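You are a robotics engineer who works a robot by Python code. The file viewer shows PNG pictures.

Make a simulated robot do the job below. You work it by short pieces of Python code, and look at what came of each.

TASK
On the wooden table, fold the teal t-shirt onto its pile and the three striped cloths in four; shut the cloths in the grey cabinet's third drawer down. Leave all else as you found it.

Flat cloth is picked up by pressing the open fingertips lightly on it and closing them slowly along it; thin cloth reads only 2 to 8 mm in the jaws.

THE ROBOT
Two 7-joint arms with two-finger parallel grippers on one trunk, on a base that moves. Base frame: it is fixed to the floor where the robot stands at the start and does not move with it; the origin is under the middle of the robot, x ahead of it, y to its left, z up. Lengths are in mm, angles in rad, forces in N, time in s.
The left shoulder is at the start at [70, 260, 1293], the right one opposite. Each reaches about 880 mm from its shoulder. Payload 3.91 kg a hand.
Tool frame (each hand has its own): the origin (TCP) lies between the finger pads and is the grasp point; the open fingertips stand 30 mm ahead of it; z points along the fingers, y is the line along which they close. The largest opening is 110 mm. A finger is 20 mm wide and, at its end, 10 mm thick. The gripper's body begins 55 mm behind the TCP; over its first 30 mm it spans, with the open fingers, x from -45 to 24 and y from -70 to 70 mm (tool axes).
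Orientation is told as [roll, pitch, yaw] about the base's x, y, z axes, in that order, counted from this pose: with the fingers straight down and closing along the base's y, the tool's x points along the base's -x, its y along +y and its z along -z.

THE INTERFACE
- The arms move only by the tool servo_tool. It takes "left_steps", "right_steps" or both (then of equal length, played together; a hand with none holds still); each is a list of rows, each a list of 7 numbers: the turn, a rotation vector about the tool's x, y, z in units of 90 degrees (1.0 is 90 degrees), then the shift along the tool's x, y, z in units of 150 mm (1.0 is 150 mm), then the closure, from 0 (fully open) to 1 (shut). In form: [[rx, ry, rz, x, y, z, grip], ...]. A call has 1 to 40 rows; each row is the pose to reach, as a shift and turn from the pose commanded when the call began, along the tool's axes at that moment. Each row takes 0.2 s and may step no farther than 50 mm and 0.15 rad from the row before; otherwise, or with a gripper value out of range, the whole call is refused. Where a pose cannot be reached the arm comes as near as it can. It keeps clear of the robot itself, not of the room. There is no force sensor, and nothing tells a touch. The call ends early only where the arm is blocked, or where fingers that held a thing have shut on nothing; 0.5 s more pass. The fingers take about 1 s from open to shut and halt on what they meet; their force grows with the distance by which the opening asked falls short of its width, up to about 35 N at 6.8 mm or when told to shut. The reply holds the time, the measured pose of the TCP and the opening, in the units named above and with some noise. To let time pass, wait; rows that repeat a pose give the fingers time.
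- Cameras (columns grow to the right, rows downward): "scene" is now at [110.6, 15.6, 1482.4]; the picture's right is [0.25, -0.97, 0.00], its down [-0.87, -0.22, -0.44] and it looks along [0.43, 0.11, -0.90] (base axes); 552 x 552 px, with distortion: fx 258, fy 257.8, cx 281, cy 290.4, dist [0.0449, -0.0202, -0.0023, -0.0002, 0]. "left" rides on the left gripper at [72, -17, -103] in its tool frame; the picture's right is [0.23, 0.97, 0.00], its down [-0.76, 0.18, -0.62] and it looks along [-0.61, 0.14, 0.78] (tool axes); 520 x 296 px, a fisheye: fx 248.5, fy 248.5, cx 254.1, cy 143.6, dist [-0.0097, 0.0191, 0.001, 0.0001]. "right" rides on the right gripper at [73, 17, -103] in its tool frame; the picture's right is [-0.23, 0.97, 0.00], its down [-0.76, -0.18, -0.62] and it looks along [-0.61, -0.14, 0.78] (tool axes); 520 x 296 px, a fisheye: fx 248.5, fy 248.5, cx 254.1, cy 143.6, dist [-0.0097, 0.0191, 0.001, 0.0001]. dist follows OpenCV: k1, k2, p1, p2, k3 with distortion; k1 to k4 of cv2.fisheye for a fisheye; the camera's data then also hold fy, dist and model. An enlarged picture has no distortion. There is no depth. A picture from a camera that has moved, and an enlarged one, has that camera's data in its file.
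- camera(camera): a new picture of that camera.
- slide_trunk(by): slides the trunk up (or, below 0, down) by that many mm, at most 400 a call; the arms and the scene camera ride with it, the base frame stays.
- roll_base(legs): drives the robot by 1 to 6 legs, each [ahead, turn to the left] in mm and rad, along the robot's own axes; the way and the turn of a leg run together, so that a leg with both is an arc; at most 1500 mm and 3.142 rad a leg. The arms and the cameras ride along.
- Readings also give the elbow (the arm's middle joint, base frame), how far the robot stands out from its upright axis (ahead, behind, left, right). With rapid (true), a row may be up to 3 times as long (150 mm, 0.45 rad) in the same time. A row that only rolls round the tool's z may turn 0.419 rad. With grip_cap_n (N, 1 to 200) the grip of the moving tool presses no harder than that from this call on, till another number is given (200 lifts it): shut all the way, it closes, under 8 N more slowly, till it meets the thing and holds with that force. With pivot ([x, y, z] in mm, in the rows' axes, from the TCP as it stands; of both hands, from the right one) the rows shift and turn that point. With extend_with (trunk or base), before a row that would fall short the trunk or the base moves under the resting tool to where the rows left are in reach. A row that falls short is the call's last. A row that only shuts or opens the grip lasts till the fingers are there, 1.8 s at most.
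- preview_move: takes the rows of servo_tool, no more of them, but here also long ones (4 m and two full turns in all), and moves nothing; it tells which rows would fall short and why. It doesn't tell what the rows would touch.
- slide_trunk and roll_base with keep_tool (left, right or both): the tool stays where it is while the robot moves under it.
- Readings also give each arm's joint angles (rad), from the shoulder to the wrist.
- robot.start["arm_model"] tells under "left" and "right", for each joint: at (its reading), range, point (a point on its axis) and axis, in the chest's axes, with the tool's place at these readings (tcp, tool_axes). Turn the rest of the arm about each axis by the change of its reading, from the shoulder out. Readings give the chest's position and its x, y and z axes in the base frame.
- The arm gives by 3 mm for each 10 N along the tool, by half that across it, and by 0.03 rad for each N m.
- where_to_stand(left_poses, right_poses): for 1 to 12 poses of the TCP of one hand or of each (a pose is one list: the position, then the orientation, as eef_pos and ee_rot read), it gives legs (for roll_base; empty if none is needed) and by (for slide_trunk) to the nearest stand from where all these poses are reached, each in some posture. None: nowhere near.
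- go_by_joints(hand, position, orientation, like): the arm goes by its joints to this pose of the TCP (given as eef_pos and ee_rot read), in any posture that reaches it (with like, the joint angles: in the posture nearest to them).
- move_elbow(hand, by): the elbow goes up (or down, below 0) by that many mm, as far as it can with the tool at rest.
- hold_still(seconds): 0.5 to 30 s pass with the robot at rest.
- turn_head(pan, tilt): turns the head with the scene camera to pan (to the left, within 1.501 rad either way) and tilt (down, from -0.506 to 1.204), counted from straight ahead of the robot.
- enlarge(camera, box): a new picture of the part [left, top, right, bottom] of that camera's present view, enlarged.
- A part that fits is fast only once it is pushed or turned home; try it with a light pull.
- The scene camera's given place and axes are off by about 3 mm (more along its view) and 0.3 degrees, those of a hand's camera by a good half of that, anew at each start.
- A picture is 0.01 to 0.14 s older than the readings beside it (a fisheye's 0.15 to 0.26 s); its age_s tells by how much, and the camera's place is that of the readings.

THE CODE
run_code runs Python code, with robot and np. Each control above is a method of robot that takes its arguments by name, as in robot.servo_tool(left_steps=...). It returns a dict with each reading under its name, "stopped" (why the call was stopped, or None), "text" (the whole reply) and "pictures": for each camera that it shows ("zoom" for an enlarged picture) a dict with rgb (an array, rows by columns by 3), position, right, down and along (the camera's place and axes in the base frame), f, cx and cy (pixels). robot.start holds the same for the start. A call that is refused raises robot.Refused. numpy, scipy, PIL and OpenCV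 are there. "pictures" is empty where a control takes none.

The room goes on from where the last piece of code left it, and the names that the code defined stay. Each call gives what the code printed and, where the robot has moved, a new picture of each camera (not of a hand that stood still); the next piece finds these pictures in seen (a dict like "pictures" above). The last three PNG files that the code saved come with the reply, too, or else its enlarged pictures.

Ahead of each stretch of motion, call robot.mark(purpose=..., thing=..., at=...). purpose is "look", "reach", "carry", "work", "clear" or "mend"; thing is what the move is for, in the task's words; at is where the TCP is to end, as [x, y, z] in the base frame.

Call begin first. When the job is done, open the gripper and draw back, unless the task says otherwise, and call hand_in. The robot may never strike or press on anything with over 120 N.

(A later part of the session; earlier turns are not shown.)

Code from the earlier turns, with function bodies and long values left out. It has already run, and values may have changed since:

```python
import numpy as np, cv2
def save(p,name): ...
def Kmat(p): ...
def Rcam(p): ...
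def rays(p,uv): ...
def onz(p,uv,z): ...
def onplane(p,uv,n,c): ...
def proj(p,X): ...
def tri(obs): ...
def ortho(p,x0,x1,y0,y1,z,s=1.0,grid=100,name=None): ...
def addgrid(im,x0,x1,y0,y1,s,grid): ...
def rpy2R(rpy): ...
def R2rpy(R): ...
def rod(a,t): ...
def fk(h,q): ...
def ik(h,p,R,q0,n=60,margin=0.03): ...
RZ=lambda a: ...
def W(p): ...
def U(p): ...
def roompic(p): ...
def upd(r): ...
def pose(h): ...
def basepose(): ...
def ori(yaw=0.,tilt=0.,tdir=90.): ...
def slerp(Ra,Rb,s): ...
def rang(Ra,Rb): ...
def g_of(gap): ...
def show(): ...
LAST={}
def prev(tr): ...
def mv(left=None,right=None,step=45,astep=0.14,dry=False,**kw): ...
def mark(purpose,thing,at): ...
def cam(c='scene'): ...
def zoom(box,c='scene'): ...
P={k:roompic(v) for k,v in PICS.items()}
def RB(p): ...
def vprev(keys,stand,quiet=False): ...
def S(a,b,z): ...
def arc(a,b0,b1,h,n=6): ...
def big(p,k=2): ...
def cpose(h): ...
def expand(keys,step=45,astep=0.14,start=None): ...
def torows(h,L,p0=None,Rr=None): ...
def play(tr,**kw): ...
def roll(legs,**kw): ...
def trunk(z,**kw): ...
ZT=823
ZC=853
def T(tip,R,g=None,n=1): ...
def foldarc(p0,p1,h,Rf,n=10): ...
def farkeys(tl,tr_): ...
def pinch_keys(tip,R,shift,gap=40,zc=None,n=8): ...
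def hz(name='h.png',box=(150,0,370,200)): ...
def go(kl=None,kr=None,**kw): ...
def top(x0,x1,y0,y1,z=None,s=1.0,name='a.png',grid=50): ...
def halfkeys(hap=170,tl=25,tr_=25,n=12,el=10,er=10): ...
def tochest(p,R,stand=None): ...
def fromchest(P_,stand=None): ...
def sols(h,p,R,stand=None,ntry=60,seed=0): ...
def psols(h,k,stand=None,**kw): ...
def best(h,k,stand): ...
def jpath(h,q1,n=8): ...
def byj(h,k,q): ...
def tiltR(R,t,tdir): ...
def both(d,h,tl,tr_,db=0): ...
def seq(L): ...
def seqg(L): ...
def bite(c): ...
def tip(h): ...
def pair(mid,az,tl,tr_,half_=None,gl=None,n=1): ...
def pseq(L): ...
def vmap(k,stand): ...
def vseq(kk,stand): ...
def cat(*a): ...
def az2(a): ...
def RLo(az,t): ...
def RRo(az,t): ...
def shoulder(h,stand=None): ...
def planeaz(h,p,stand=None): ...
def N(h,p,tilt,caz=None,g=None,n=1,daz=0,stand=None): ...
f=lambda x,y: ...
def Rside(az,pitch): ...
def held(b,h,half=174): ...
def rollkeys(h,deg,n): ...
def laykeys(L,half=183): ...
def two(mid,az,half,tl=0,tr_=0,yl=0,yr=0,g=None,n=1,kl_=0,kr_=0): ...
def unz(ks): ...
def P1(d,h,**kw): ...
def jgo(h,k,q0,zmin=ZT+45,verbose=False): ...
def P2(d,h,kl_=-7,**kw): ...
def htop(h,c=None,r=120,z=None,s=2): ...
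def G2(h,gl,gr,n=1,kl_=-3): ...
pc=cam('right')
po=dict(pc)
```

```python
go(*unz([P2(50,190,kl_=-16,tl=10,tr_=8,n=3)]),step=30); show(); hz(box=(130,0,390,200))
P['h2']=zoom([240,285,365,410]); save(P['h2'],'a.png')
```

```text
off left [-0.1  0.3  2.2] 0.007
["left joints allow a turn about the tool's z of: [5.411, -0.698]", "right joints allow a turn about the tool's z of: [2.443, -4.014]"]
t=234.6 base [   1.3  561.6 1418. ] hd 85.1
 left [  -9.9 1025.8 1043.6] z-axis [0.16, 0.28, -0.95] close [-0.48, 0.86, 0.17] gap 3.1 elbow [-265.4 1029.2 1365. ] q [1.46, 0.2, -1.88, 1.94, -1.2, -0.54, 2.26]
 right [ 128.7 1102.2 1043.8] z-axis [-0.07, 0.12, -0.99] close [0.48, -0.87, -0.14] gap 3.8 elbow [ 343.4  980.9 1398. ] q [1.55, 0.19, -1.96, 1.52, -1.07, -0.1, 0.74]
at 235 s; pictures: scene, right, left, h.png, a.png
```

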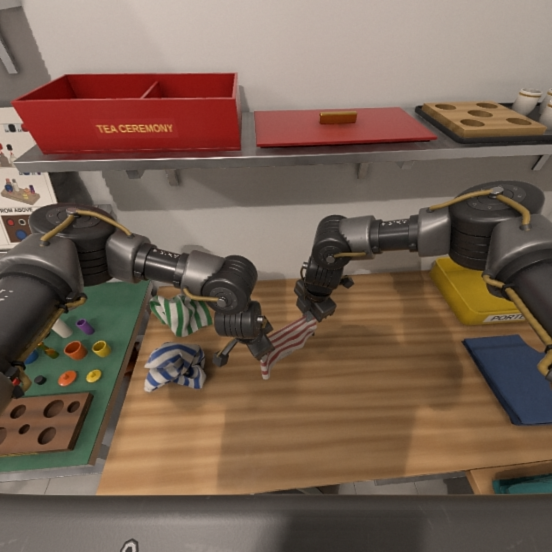

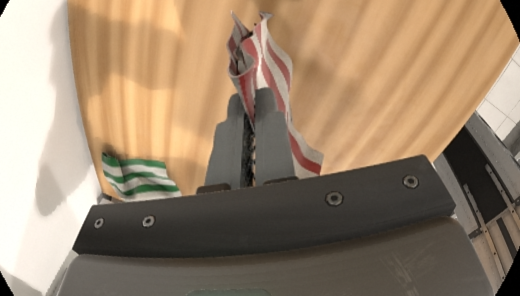

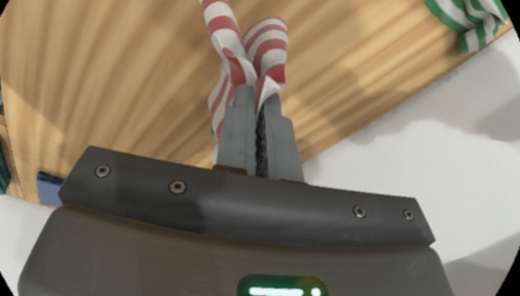

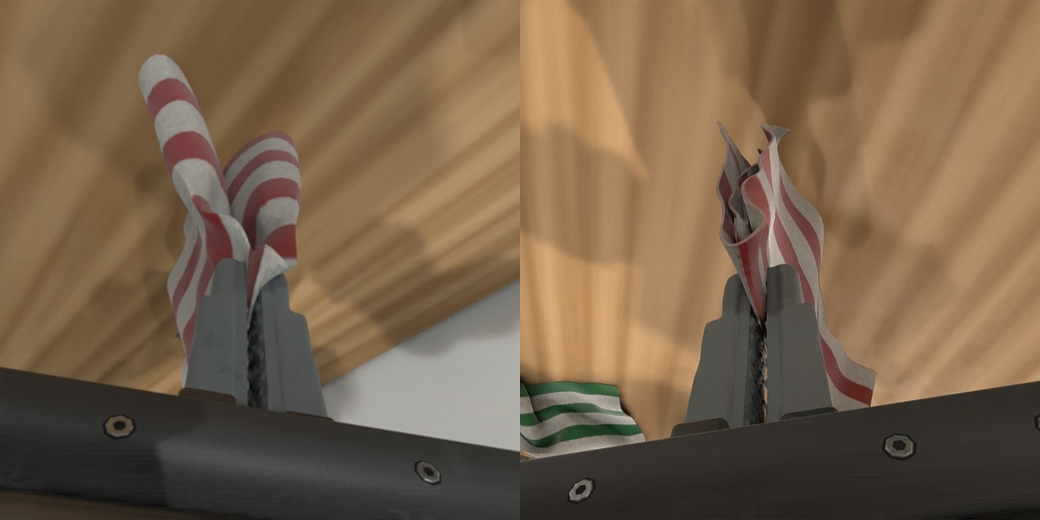

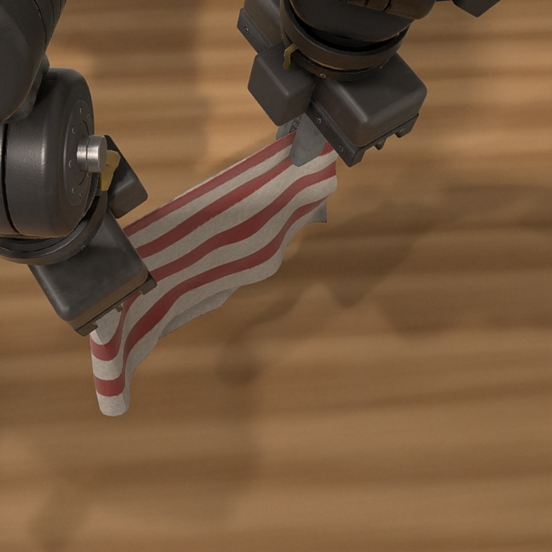

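```python
lay=[P2(40,150,kl_=-14,tl=10,tr_=12),P2(-5,118,kl_=-12,tl=10,tr_=18),P2(-80,45,kl_=-8,tl=10,tr_=28),P2(-120,14,kl_=-5,tl=10,tr_=32)]
mark('work','red striped cloth',lay[-1][1][0])
go(*unz(lay),step=25); show(); hz(box=(60,0,460,230))
top(-80,280,820,1180,z=ZT+4,s=2.2);
```

```text
["left joints allow a turn about the tool's z of: [1.396, -0.873]", "right joints allow a turn about the tool's z of: [4.712, -3.142]"]
t=238.7 base [   1.1  562.5 1418.4] hd 85.1
 left [ 77.2 878.7 867.8] z-axis [-0.0, 0.19, -0.98] close [-0.48, 0.86, 0.17] gap 3.1 elbow [-110.5  944.6 1220. ] q [1.03, -0.24, -2.07, 1.47, -1.22, -0.67, 2.36]
 right [216.9 943.4 862.2] z-axis [-0.25, 0.46, -0.85] close [0.41, -0.75, -0.53] gap 3.8 elbow [ 503.3  832.3 1222. ] q [0.94, 0.68, -2.14, 1.86, 0.06, -0.79, -0.12]
at 239 s; pictures: scene, right, left, h.png, a.png
```

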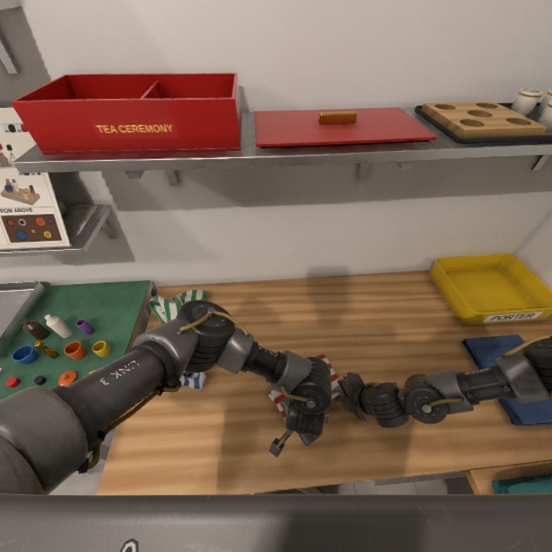

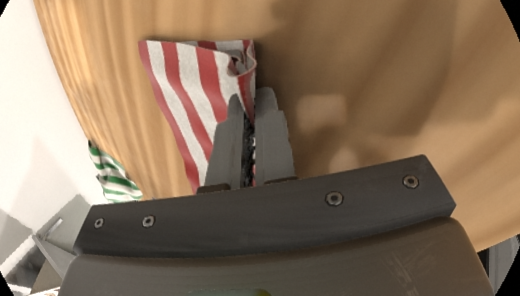

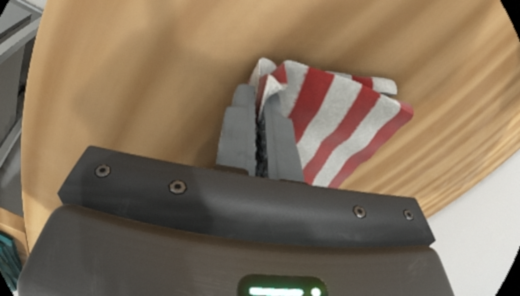

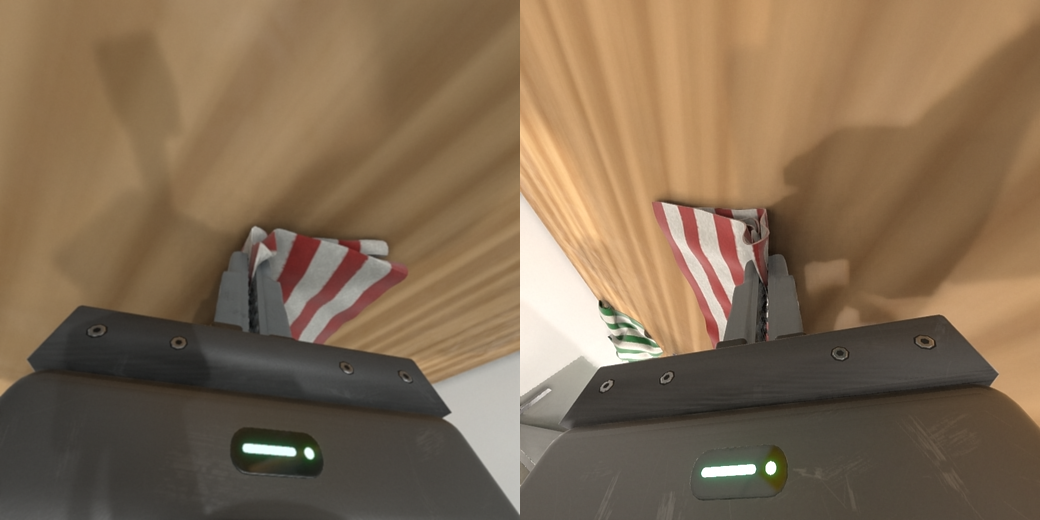

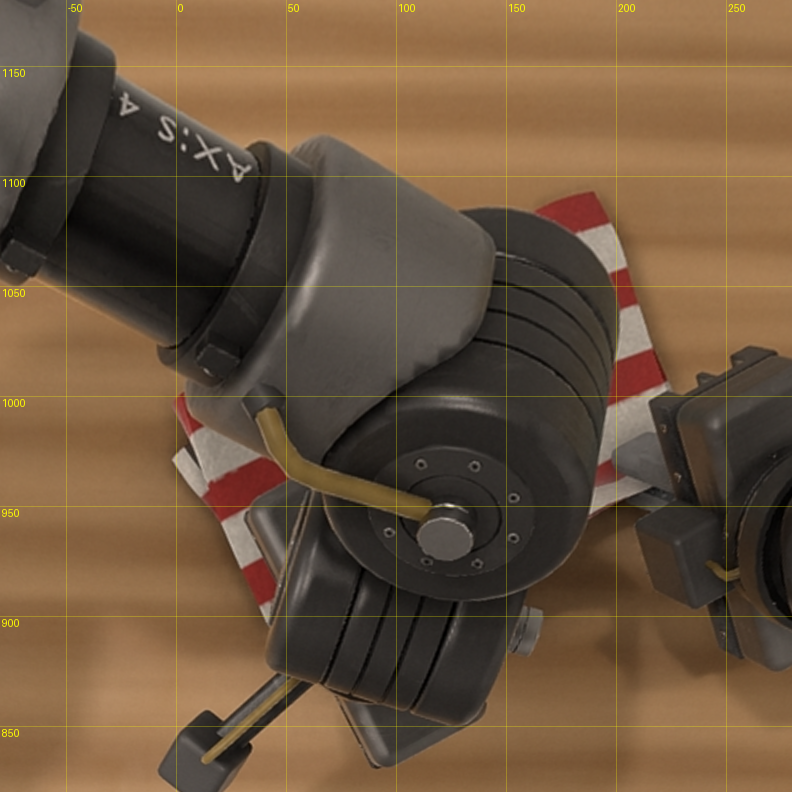

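```python
ks=[P2(-134,17,kl_=-5,tl=8,tr_=22,g=g_of(34),n=3),P2(-185,17,kl_=-5,tl=4,tr_=12,n=3),P2(-188,55,kl_=-5,tl=4,tr_=12,n=1)]
kl,kr=unz(ks)
kl.append(T([-70,900,ZT+110],tiltR(ori(-70),15,50),g_of(44))); kr.append(T([330,930,ZT+100],tiltR(ori(110),25,110),g_of(44)))
mark('clear','red striped cloth',kr[-1][0])
go(kl,kr); show()
top(-80,280,800,1160,z=ZT+4,s=2.2); save(LAST['top'],'b.png')
```

```text
["left joints allow a turn about the tool's z of: [5.411, -0.698]", "right joints allow a turn about the tool's z of: [2.793, -3.142]"]
t=242.5 base [   1.9  561.8 1418.6] hd 85.1
 left [-74.3 893.1 963.1] z-axis [0.17, 0.2, -0.97] close [-0.36, 0.93, 0.13] gap 45.1 elbow [-286.8 1007.8 1286. ] q [1.25, 0.24, -2.08, 2.2, -1.16, -0.85, 2.32]
 right [334.4 917.4 950.2] z-axis [-0.14, 0.4, -0.91] close [0.31, -0.85, -0.42] gap 44.4 elbow [ 594.   768.1 1310. ] q [1.1, 1.04, -2.02, 2.14, -0.36, -0.78, 0.14]
at 242 s; pictures: scene, right, left, a.png, b.png
```

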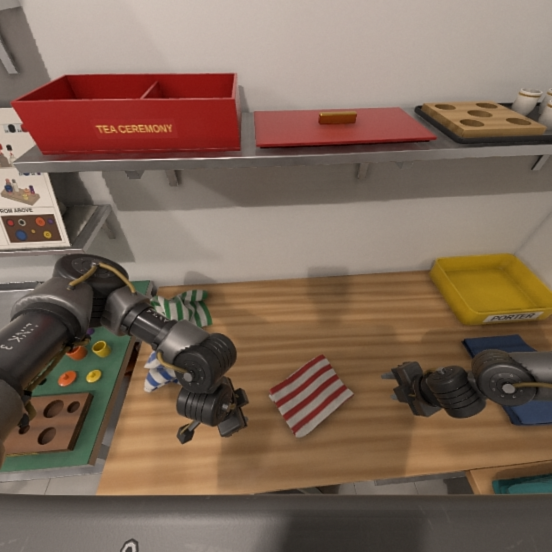

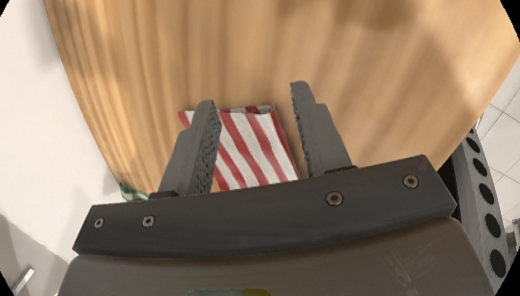

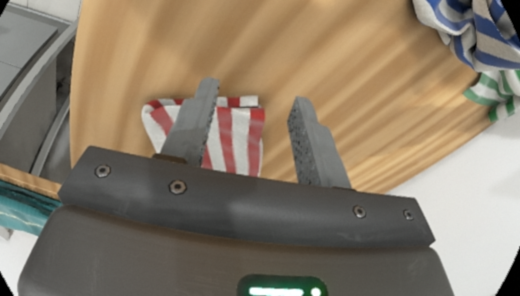

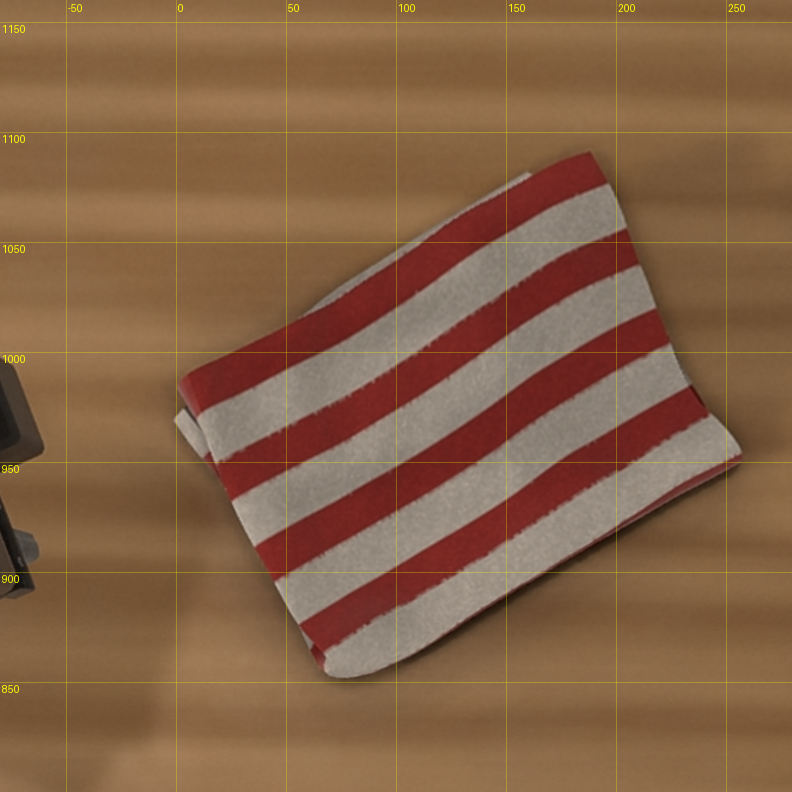

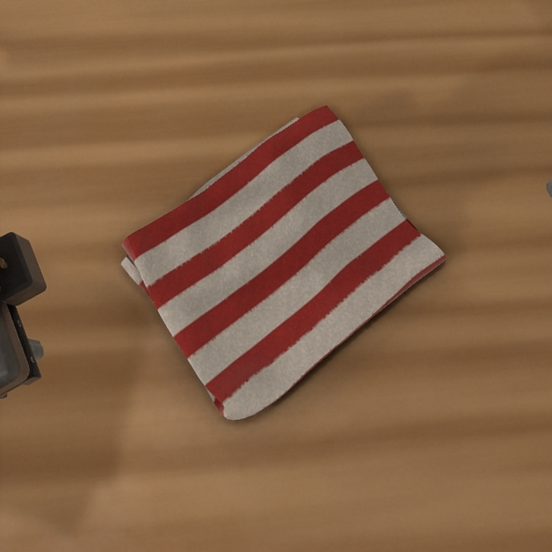

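```python
def Q(mid,h,az,half=76,tl=8,tr_=8,**kw): return two(np.r_[np.array(mid,float),ZT+h],az,half,tl=tl,tr_=tr_,yl=180,**kw)
m0=np.array([164.5,900])+8*az2(118.4)
app=[Q(m0,50,118.4,g=g_of(40),kl_=-8),Q(m0,0,118.4,kl_=-3)]
c,hd=basepose()
s1=[Q([60,900],12,90,kl_=-4),Q(RB([340,85,0])[:2],12,55,kr_=6)]
for hdn in (120,126):
    s2=[Q([-265,775],12,90,kr_=8),Q([-295,732],8,90,kr_=10)]
    mv(*cat(unz(app+s1),vseq(unz(s2),(c[0],c[1],hdn,c[2]))),dry=True)
```

```text
19 rows: every row is in reach
18 rows: every row is in reach
at 242 s; pictures: scene
```

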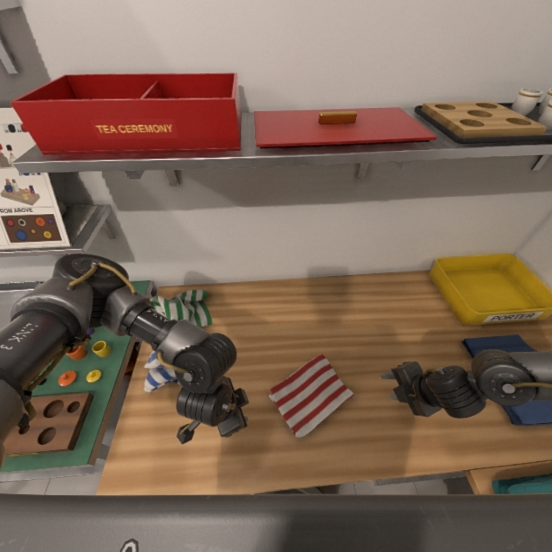

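```python
mark('reach','red striped cloth',np.r_[m0,ZC])
go(*unz([Q(m0,55,118.4,g=g_of(40),kl_=-8),Q(m0,22,118.4,kl_=-3)])); show()
save(np.hstack([htop('left',z=ZT+3,r=100,s=2.4),htop('right',z=ZT+3,r=100,s=2.4)]),'b.png')
print(tip('left'),tip('right'))
```

```text
["left joints allow a turn about the tool's z of: [1.047, -0.698]", "right joints allow a turn about the tool's z of: [2.618, -3.665]"]
t=244.3 base [   2.1  562.  1418.8] hd 85.1
 left [ 95.6 865.6 875.8] z-axis [-0.02, 0.14, -0.99] close [-0.47, 0.87, 0.14] gap 39.2 elbow [ -88.1  939.3 1229. ] q [1.04, -0.3, -2.07, 1.43, -1.24, -0.58, 2.38]
 right [229.4 939.4 874.1] z-axis [-0.07, 0.12, -0.99] close [0.47, -0.87, -0.14] gap 41.6 elbow [ 455.9  898.3 1261. ] q [1.13, 0.52, -2.04, 1.8, -0.82, -0.59, 0.55]
[ 93.8 870.9 845. ] [227.5 943.2 845. ]
at 244 s; pictures: scene, right, left, b.png
```

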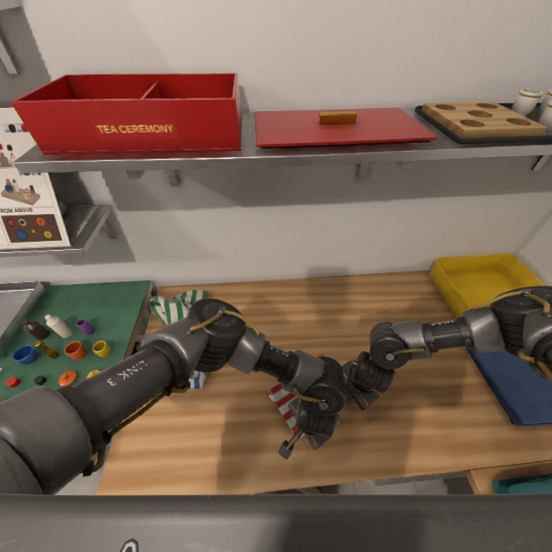

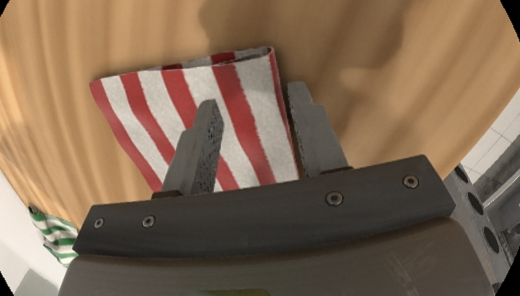

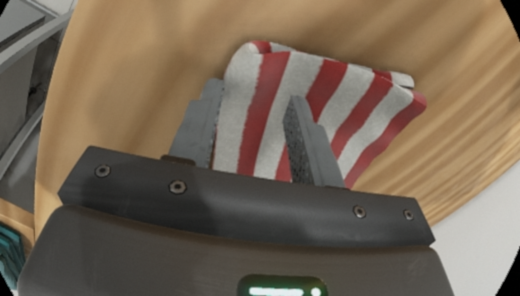

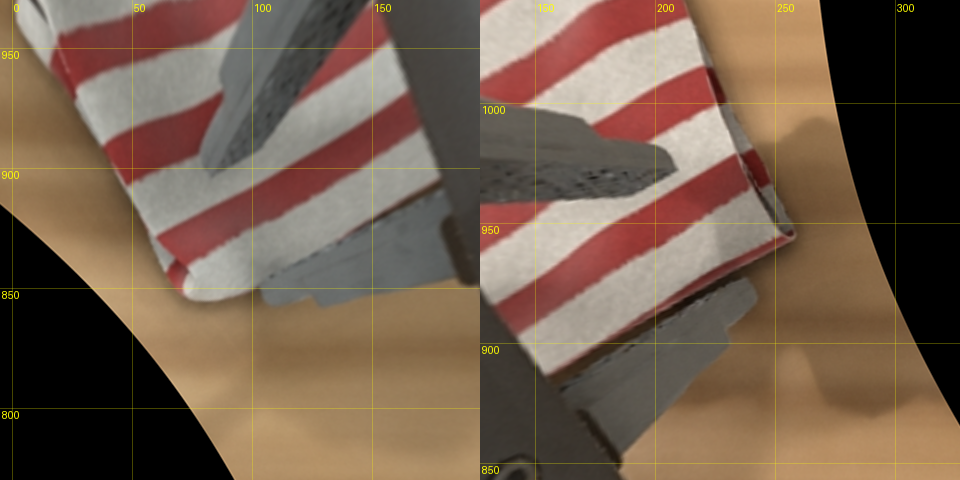

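```python
m1=m0-8*az2(118.4); m2=m1+15*az2(118.4)
mark('work','red striped cloth',np.r_[m2,ZC])
go(*unz([Q(m1,14,119,g=g_of(40)),Q(m1,-1,119,n=2),Q(m2,-1.5,119,g=1.0,n=8),Q(m2,-1.5,119,g=1.0,n=2)])); show(); hz()
```

```text
off left [ 1.2 -0.6  1.6] 0.006
off right [-0.1 -1.3  1.6] 0.004
["left joints allow a turn about the tool's z of: [0.698, -1.047]", "right joints allow a turn about the tool's z of: [2.793, -3.665]"]
t=247.6 base [   1.8  560.8 1417.8] hd 85.1
 left [ 94.1 872.1 852.8] z-axis [-0.07, 0.12, -0.99] close [-0.48, 0.86, 0.14] gap 10.1 elbow [ -83.1  928.1 1217. ] q [1.0, -0.32, -2.09, 1.29, -1.22, -0.53, 2.29]
 right [225.8 945.1 852.8] z-axis [-0.07, 0.13, -0.99] close [0.48, -0.86, -0.14] gap 5.6 elbow [ 447.3  895.9 1247. ] q [1.1, 0.49, -2.04, 1.71, -0.77, -0.58, 0.48]
at 248 s; pictures: scene, right, left, h.png
```

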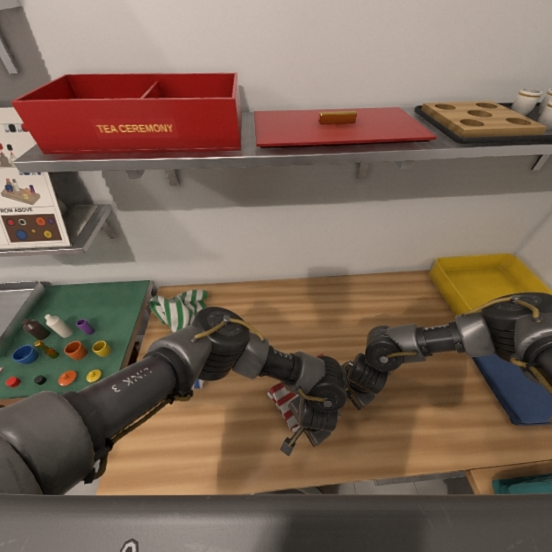

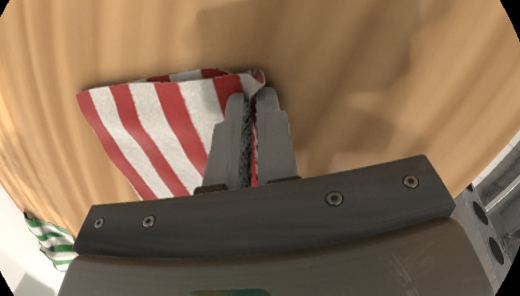

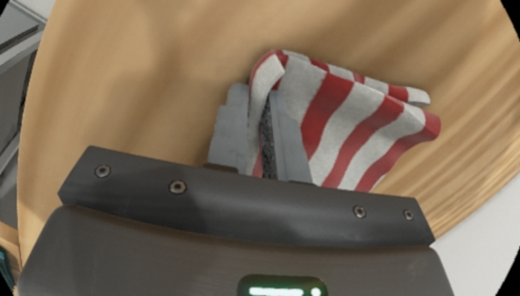

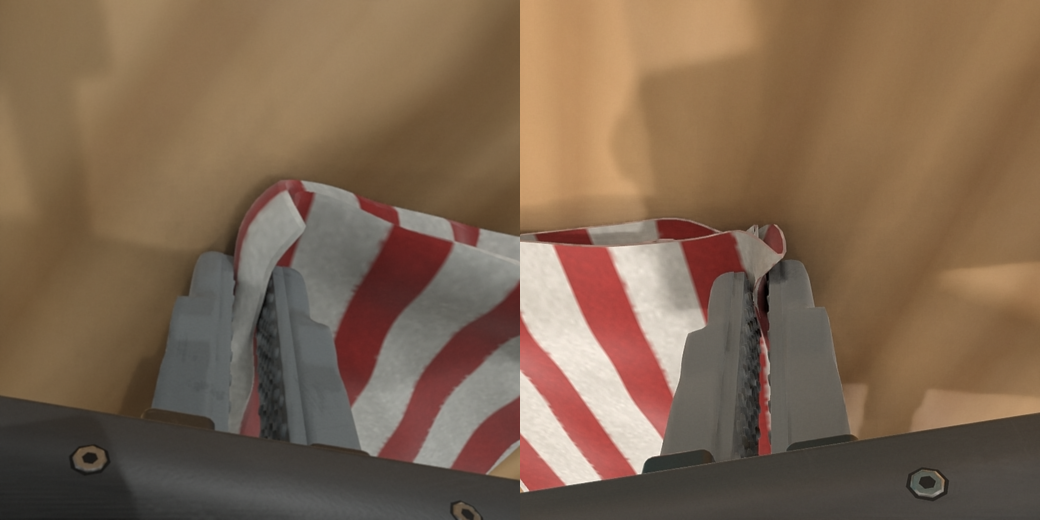

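```python
mark('carry','red striped cloth',[-295,735,ZC+8])
tgt=RB([298,171,0])[:2]
go(*unz([Q(m2,8,119,n=1),Q([40,885],8,92,kl_=-3),Q(tgt,8,55.1,kr_=8)]),step=28,astep=0.09)
roll([[0,np.radians(34.9)]]); show()
save(np.hstack([htop('left',z=ZT+3,r=150,s=1.6),htop('right',z=ZT+3,r=150,s=1.6)]),'b.png')
print(tip('left'),tip('right'))
```

```text
Traceback (most recent call last):
  File "code121", line 4, in <module>
    go(*unz([Q(m2,8,119,n=1),Q([40,885],8,92,kl_=-3),Q(tgt,8,55.1,kr_=8)]),step=28,astep=0.09)
    ~~^^^^^^^^^^^^^^^^^^^^^^^^^^^^^^^^^^^^^^^^^^^^^^^^^^^^^^^^^^^^^^^^^^^^^^^^^^^^^^^^^^^^^^^^
  File "code31", line 15, in go
    raise RuntimeError('NOT MOVED (%d rows): '%n+t[:900])
RuntimeError: NOT MOVED (15 rows): right hand would fall short: row 15 (row 15: the arm would meet the robot's body; short by 3.0 mm and 0.017 rad; another posture of the arm reaches the last pose; with extend_with the robot looks for a place from which the rows are in reach)
at 248 s; pictures: scene
```

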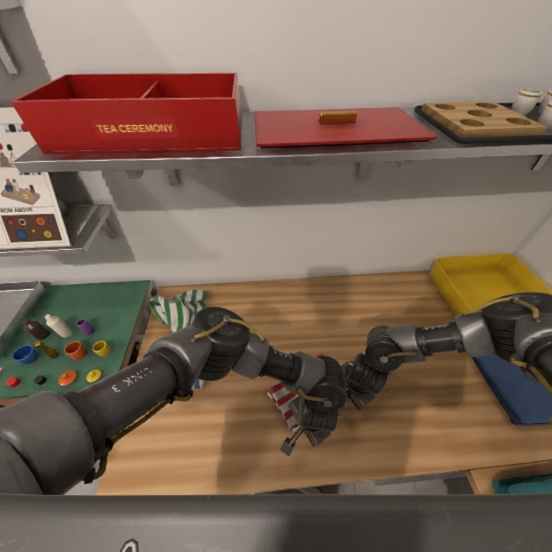

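```python
c,hd=basepose(); HS=127; stS=(c[0],c[1],HS,c[2])
fin=vseq(unz([Q([-295,735],8,90,kr_=6)]),stS)
rel=vseq(unz([Q([-295,720],9,90,kr_=6,g=g_of(34),n=3),Q([-295,695],6,90,kr_=8,n=2),Q([-295,695],60,90,kr_=8,n=2)]),stS)
sl=cat(unz([Q(m2,8,119,n=1),Q([45,890],8,90,kl_=-3)]),fin)
r=mv(*cat(sl,rel),dry=True,step=28,astep=0.09)
if 'every row' in r['text']:
    go(*sl,step=28,astep=0.09)
    roll([[0,np.radians(HS)-hd]]); show()
    save(np.hstack([htop('left',z=ZT+3,r=150,s=1.6),htop('right',z=ZT+3,r=150,s=1.6)]),'b.png')
    print(tip('left'),tip('right'))
```

```text
23 rows: right hand would fall short: row 20, 21, 22, 23 (row 20: the arm would meet the robot's body; short by 6.0 mm and 0.0 rad; another posture of the arm reaches the last pose; with extend_with the robot looks for a place from which the rows are in reach)
at 248 s; pictures: scene
```

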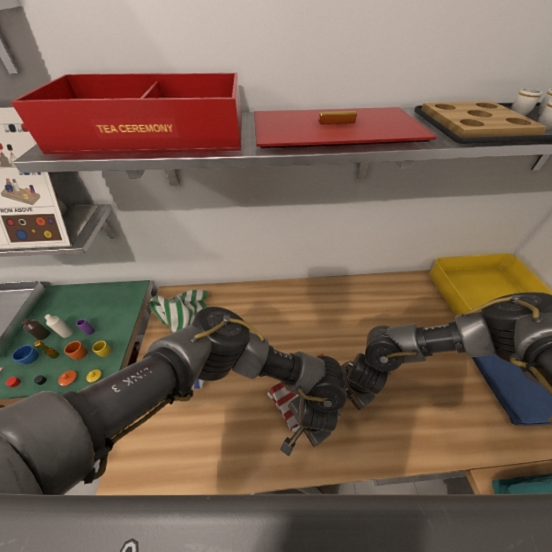

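```python
for HS,k in ((130,12),(133,12),(133,18),(137,14)):
    stS=(c[0],c[1],HS,c[2])
    fin=vseq(unz([Q([-295,735],8,90,kr_=k)]),stS)
    rel=vseq(unz([Q([-295,720],9,90,kr_=k,g=g_of(34),n=3),Q([-295,695],6,90,kr_=k,tr_=0,n=2),Q([-295,700],60,90,kr_=k,tr_=0,n=2)]),stS)
    sl=cat(unz([Q(m2,8,119,n=1),Q([45,890],8,88,kl_=-3,kr_=k/2)]),fin)
    r=mv(*cat(sl,rel),dry=True,step=28,astep=0.09)
    if 'every row' in r['text']: break
print(HS,k)
if 'every row' in r['text']:
    go(*sl,step=28,astep=0.09)
    roll([[0,np.radians(HS)-hd]]); show()
    save(np.hstack([htop('left',z=ZT+3,r=150,s=1.6),htop('right',z=ZT+3,r=150,s=1.6)]),'b.png')
    print(tip('left'),tip('right'))
```

```text
24 rows: every row is in reach
130 12
off left [ 1.4 -1.7  1.2] 0.008
["left joints allow a turn about the tool's z of: [3.665, -2.793]", "right joints allow a turn about the tool's z of: [3.84, -1.92]"]
t=254.5 base [   1.5  561.4 1418.4] hd 129.8
 left [-368.7  731.3  861.8] z-axis [-0.0, 0.14, -0.99] close [-0.0, 0.99, 0.14] gap 3.8 elbow [-551.2  599.2 1256. ] q [1.14, 0.45, -2.16, 1.83, -0.74, -0.63, 0.52]
 right [-211.6  731.1  859.8] z-axis [-0.21, 0.14, -0.97] close [-0.01, -0.99, -0.14] gap 2.4 elbow [ -68.9  922.4 1147. ] q [0.77, -0.14, -1.87, 1.56, -1.36, -1.04, 2.4]
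[-368.7  735.5  832.1] [-217.9  735.3  830.8]
at 254 s; pictures: scene, right, left, b.png
```

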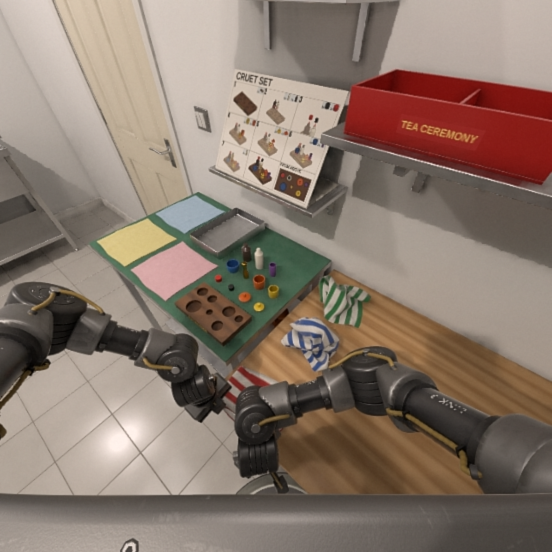

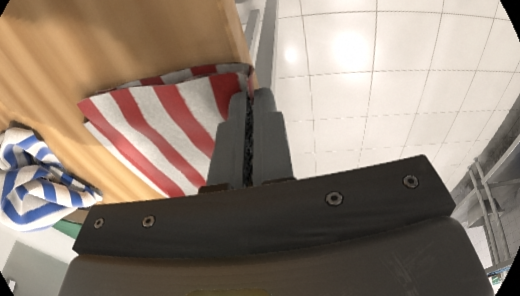

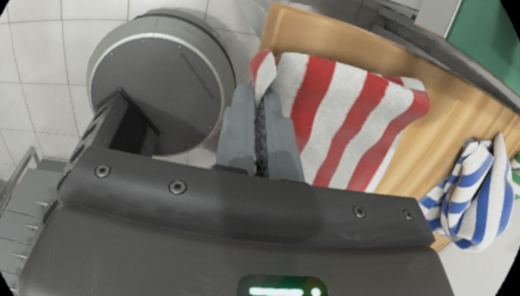

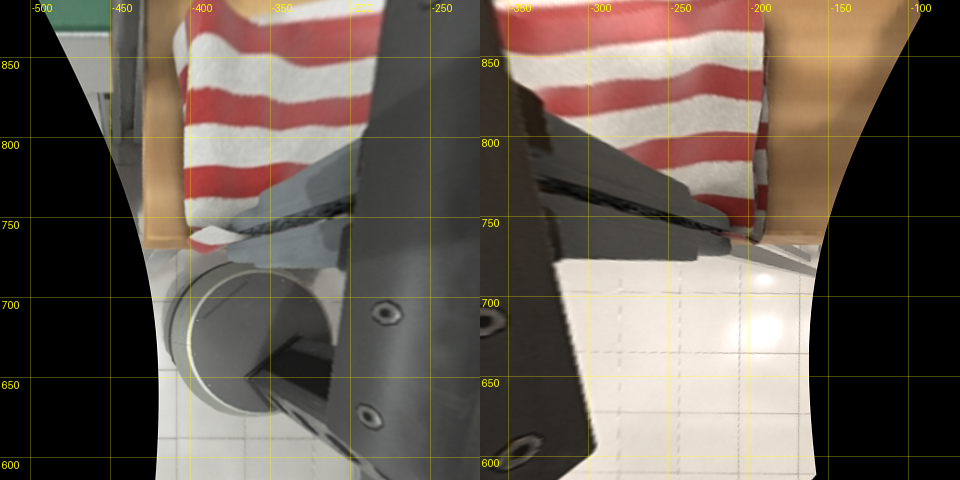

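```python
m=(tip('left')+tip('right'))[:2]/2; m[1]=708
go(*unz([Q(m,5,89.8,kr_=12,tr_=4,n=2)]))
mark('clear','red striped cloth',np.r_[m,ZT+110])
go(*unz([Q(m+[0,-12],8,89.8,kr_=12,tr_=0,g=g_of(32),n=3),Q(m+[0,-10],60,89.8,kr_=12,tr_=0,n=2)])); show()
save(np.hstack([htop('left',z=ZT+3,r=170,s=1.5),htop('right',z=ZT+3,r=170,s=1.5)]),'b.png')
P['zb2']=zoom([266,298,358,390]); save(P['zb2'],'a.png')
```

```text
["left joints allow a turn about the tool's z of: [3.665, -2.793]", "right joints allow a turn about the tool's z of: [3.84, -1.745]"]
["left joints allow a turn about the tool's z of: [3.665, -2.443]", "right joints allow a turn about the tool's z of: [0.349, -2.443]"]
t=257.1 base [   1.3  561.8 1417.4] hd 129.8
 left [-369.4  694.   912.8] z-axis [0.0, 0.14, -0.99] close [0.01, 0.99, 0.14] gap 32.5 elbow [-575.6  578.4 1287. ] q [1.23, 0.54, -2.17, 2.07, -0.85, -0.7, 0.65]
 right [-211.3  698.7  912.2] z-axis [-0.21, -0.0, -0.98] close [-0.0, -1.0, 0.0] gap 32.5 elbow [-105.5  933.4 1188. ] q [0.92, -0.2, -1.91, 1.75, -1.39, -0.85, 2.66]
at 257 s; pictures: scene, right, left, b.png, a.png
```

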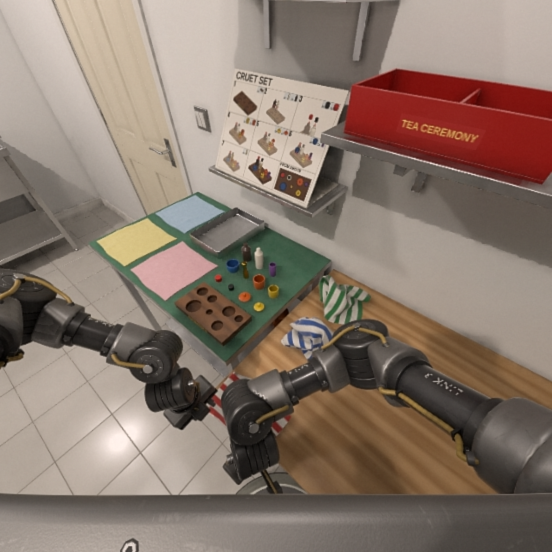

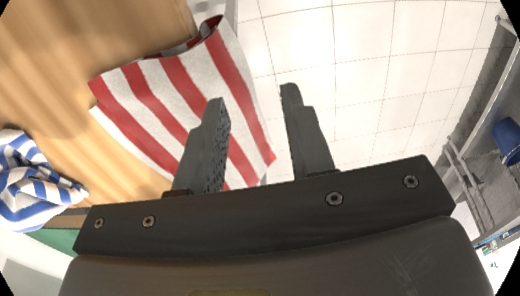

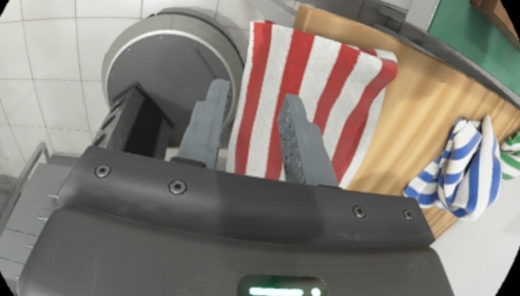

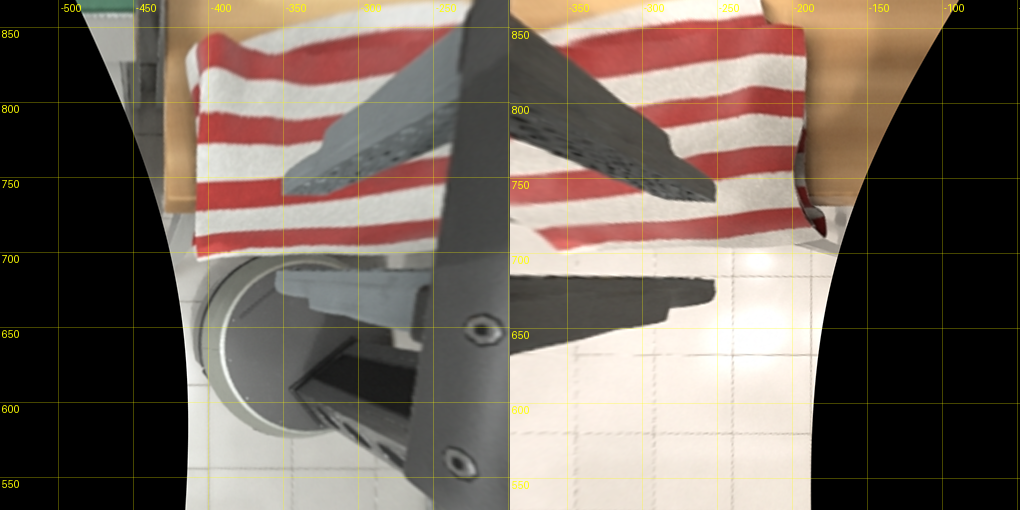

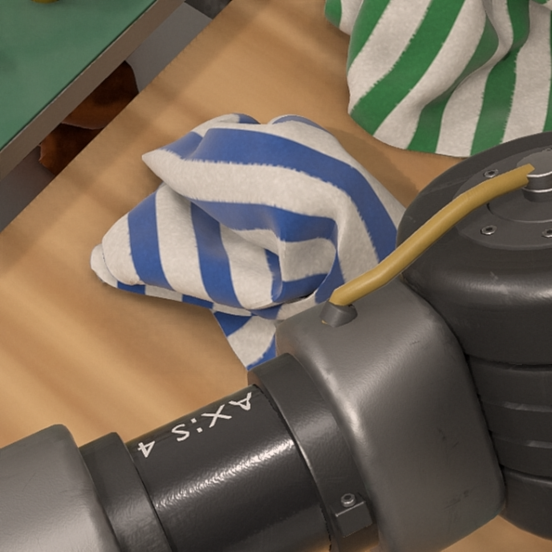

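```python
import inspect, types
names=[k for k,v in globals().items() if isinstance(v,types.FunctionType)]
import linecache, dis
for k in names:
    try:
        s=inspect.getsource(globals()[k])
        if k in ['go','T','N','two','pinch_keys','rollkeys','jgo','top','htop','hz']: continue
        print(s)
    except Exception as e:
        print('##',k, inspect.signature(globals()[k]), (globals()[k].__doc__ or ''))
show()
p=cam(); save(p['rgb'],'s.png')
```

```text
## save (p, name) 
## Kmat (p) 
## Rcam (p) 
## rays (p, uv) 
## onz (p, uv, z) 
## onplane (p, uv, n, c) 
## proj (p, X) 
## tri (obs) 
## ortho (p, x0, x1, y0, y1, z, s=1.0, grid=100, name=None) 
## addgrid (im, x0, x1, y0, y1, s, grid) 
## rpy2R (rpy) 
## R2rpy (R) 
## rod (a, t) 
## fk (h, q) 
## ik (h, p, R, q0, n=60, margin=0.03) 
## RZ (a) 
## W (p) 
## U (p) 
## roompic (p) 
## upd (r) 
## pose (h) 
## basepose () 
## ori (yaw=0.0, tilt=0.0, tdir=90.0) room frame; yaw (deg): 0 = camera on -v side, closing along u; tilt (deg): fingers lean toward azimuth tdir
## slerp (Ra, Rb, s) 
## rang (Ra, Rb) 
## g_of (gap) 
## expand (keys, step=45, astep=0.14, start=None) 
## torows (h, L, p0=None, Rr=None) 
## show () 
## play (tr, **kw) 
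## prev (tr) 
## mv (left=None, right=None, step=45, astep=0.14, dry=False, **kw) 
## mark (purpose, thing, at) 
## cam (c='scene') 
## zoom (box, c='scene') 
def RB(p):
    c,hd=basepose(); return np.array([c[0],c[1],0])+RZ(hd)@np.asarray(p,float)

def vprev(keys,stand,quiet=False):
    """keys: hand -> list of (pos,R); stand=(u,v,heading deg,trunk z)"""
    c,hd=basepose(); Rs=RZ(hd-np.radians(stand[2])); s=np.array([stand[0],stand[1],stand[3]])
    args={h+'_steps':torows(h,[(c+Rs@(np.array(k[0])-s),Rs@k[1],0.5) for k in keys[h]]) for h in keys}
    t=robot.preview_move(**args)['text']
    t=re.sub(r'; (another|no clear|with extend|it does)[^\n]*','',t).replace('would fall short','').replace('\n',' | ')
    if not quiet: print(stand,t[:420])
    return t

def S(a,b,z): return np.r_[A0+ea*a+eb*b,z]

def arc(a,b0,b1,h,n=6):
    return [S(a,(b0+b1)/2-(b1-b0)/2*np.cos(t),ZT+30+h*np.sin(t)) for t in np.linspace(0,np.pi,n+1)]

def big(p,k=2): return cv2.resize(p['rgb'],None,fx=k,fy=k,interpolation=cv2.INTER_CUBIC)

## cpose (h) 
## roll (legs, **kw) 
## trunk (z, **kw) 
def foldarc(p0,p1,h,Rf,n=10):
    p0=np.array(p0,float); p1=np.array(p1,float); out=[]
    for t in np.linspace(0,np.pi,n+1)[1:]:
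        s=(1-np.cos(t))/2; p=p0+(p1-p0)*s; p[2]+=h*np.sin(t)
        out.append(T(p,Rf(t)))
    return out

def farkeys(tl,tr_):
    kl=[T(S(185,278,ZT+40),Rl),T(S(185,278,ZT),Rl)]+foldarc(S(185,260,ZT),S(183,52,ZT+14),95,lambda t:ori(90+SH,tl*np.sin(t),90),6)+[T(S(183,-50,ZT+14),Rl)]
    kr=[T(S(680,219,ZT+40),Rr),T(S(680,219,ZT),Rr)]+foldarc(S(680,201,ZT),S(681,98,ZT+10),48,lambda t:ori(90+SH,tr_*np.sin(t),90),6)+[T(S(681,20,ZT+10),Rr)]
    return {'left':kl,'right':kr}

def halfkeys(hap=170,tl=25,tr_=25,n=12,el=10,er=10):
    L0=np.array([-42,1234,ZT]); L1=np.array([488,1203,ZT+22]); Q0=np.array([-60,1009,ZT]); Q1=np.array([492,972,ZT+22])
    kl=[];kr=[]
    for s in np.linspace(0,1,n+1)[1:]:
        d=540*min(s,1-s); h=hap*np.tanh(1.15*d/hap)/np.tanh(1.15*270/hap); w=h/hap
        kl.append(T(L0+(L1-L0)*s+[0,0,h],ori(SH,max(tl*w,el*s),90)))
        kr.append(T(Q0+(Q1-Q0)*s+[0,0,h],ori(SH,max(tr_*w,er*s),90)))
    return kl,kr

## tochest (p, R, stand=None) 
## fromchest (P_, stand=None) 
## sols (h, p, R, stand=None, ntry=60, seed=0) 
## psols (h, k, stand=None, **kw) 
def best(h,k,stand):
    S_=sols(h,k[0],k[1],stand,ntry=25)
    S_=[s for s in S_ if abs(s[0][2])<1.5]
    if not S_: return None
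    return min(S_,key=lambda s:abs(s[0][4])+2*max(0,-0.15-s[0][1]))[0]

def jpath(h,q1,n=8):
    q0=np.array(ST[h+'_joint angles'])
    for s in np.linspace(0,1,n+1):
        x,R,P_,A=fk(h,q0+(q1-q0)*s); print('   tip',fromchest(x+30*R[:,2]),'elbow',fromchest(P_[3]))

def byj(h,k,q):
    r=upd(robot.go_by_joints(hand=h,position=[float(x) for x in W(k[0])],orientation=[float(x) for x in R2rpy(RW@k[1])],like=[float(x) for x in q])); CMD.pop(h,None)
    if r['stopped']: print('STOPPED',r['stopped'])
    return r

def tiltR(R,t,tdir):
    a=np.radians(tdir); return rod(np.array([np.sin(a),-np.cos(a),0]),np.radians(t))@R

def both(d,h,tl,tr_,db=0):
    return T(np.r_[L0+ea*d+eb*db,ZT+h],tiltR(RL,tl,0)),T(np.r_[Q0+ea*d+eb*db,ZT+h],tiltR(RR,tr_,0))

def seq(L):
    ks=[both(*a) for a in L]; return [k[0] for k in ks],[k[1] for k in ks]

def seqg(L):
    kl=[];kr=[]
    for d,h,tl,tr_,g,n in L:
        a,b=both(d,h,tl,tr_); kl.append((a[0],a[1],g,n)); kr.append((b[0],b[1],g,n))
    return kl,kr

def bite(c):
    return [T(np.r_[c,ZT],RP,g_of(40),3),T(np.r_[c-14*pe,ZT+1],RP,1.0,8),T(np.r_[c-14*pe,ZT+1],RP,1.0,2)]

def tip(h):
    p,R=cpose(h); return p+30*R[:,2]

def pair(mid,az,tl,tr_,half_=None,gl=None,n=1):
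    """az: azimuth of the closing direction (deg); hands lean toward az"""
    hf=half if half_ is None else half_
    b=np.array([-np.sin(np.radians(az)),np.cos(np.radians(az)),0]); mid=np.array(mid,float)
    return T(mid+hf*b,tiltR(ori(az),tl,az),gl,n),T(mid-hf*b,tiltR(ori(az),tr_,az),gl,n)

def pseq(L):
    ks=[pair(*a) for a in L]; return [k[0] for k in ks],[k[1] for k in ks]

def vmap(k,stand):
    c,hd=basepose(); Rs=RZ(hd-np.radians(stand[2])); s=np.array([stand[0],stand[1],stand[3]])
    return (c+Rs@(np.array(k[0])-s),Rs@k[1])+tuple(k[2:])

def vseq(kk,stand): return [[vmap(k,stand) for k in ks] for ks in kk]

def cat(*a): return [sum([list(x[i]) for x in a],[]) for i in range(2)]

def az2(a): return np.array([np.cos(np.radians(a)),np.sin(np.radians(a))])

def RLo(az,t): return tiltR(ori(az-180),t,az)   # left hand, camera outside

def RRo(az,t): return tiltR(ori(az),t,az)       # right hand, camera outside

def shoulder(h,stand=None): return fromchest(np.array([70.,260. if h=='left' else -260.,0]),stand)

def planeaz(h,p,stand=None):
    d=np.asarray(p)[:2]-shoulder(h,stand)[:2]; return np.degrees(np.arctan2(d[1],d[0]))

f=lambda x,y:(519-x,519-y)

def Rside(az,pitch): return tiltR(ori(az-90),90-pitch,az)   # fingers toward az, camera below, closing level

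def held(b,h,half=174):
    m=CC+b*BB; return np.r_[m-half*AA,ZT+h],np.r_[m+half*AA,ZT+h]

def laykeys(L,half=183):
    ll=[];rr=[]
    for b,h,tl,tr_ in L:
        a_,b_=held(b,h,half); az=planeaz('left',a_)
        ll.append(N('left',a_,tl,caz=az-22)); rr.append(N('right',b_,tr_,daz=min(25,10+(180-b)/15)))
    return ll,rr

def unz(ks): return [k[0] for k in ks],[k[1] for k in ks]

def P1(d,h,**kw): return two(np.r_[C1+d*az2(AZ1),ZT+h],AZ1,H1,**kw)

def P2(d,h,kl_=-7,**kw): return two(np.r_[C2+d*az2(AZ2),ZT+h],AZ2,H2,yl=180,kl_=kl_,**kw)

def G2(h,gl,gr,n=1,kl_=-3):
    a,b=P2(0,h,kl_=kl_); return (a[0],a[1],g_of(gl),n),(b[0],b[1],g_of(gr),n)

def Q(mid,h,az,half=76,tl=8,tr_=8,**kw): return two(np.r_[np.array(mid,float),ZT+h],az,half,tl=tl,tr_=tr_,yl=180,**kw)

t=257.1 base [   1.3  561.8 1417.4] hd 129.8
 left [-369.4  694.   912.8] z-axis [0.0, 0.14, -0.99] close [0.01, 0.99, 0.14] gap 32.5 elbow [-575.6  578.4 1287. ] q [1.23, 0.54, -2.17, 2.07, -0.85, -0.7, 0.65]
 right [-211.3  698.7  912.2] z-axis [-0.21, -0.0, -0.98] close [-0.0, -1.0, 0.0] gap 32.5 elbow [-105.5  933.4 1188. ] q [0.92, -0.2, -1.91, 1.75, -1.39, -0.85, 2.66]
at 257 s; pictures: s.png
```

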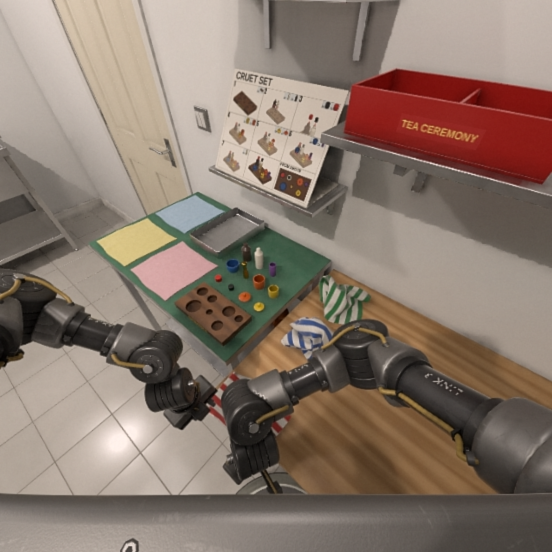

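```python
z=zoom([275,265,385,375]); save(z['rgb'],'z.png'); LAST['zb']=z
print([k for k in P.keys()] if isinstance(P,dict) else len(P)); print(LAST.keys())
pl=cam('left'); pr=cam('right'); save(np.vstack([pl['rgb'],pr['rgb']]),'h.png')
```

```text
['s0', 's1', 's2', 'z1', 'z2', 'z3', 's3', 'l0', 'r0', 'l1', 'r1', 's4', 's5', 's6', 'l2', 'r2', 'z4', 'z5', 'z6', 'z7', 's7', 's8', 'z8', 'z9', 'z10', 'za', 'ra', 'la', 'cab', 'cabz', 's9', 'zr', 'zb', 'zg', 'lr', 'lr2', 'h1', 'hr', 'hl', 'h2', 'hr2', 'h3', 'hl3', 'zb2']
dict_keys(['r', 'top', 'left', 'right', 'zb'])
at 257 s; pictures: z.png, h.png
```

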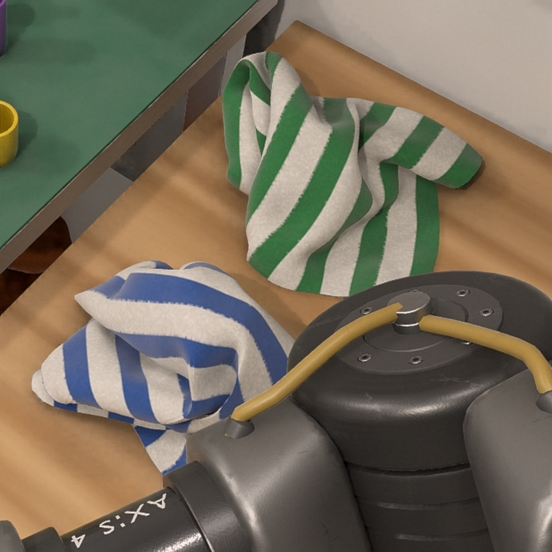

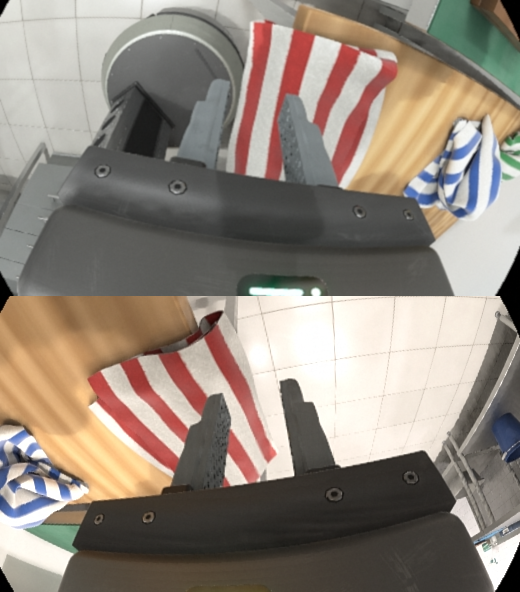

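```python
zl=zoom([390,110,510,230],'left'); zr=zoom([0,120,110,240],'right'); LAST['zl']=zl; LAST['zr']=zr
print(zl['rgb'].shape,zr['rgb'].shape)
save(np.hstack([cv2.resize(zl['rgb'],(552,552)),cv2.resize(zr['rgb'],(552,552))]),'h.png')
save(np.hstack([P['zb']['rgb'],P['zb2']['rgb']]),'z.png')
print(P['zb']['position'],P['zb2']['position'])
```

```text
(520, 520, 3) (520, 520, 3)
[   1.6  690.5 1626.7] [ -80.8  660.  1625.8]
at 257 s; pictures: h.png, z.png
```

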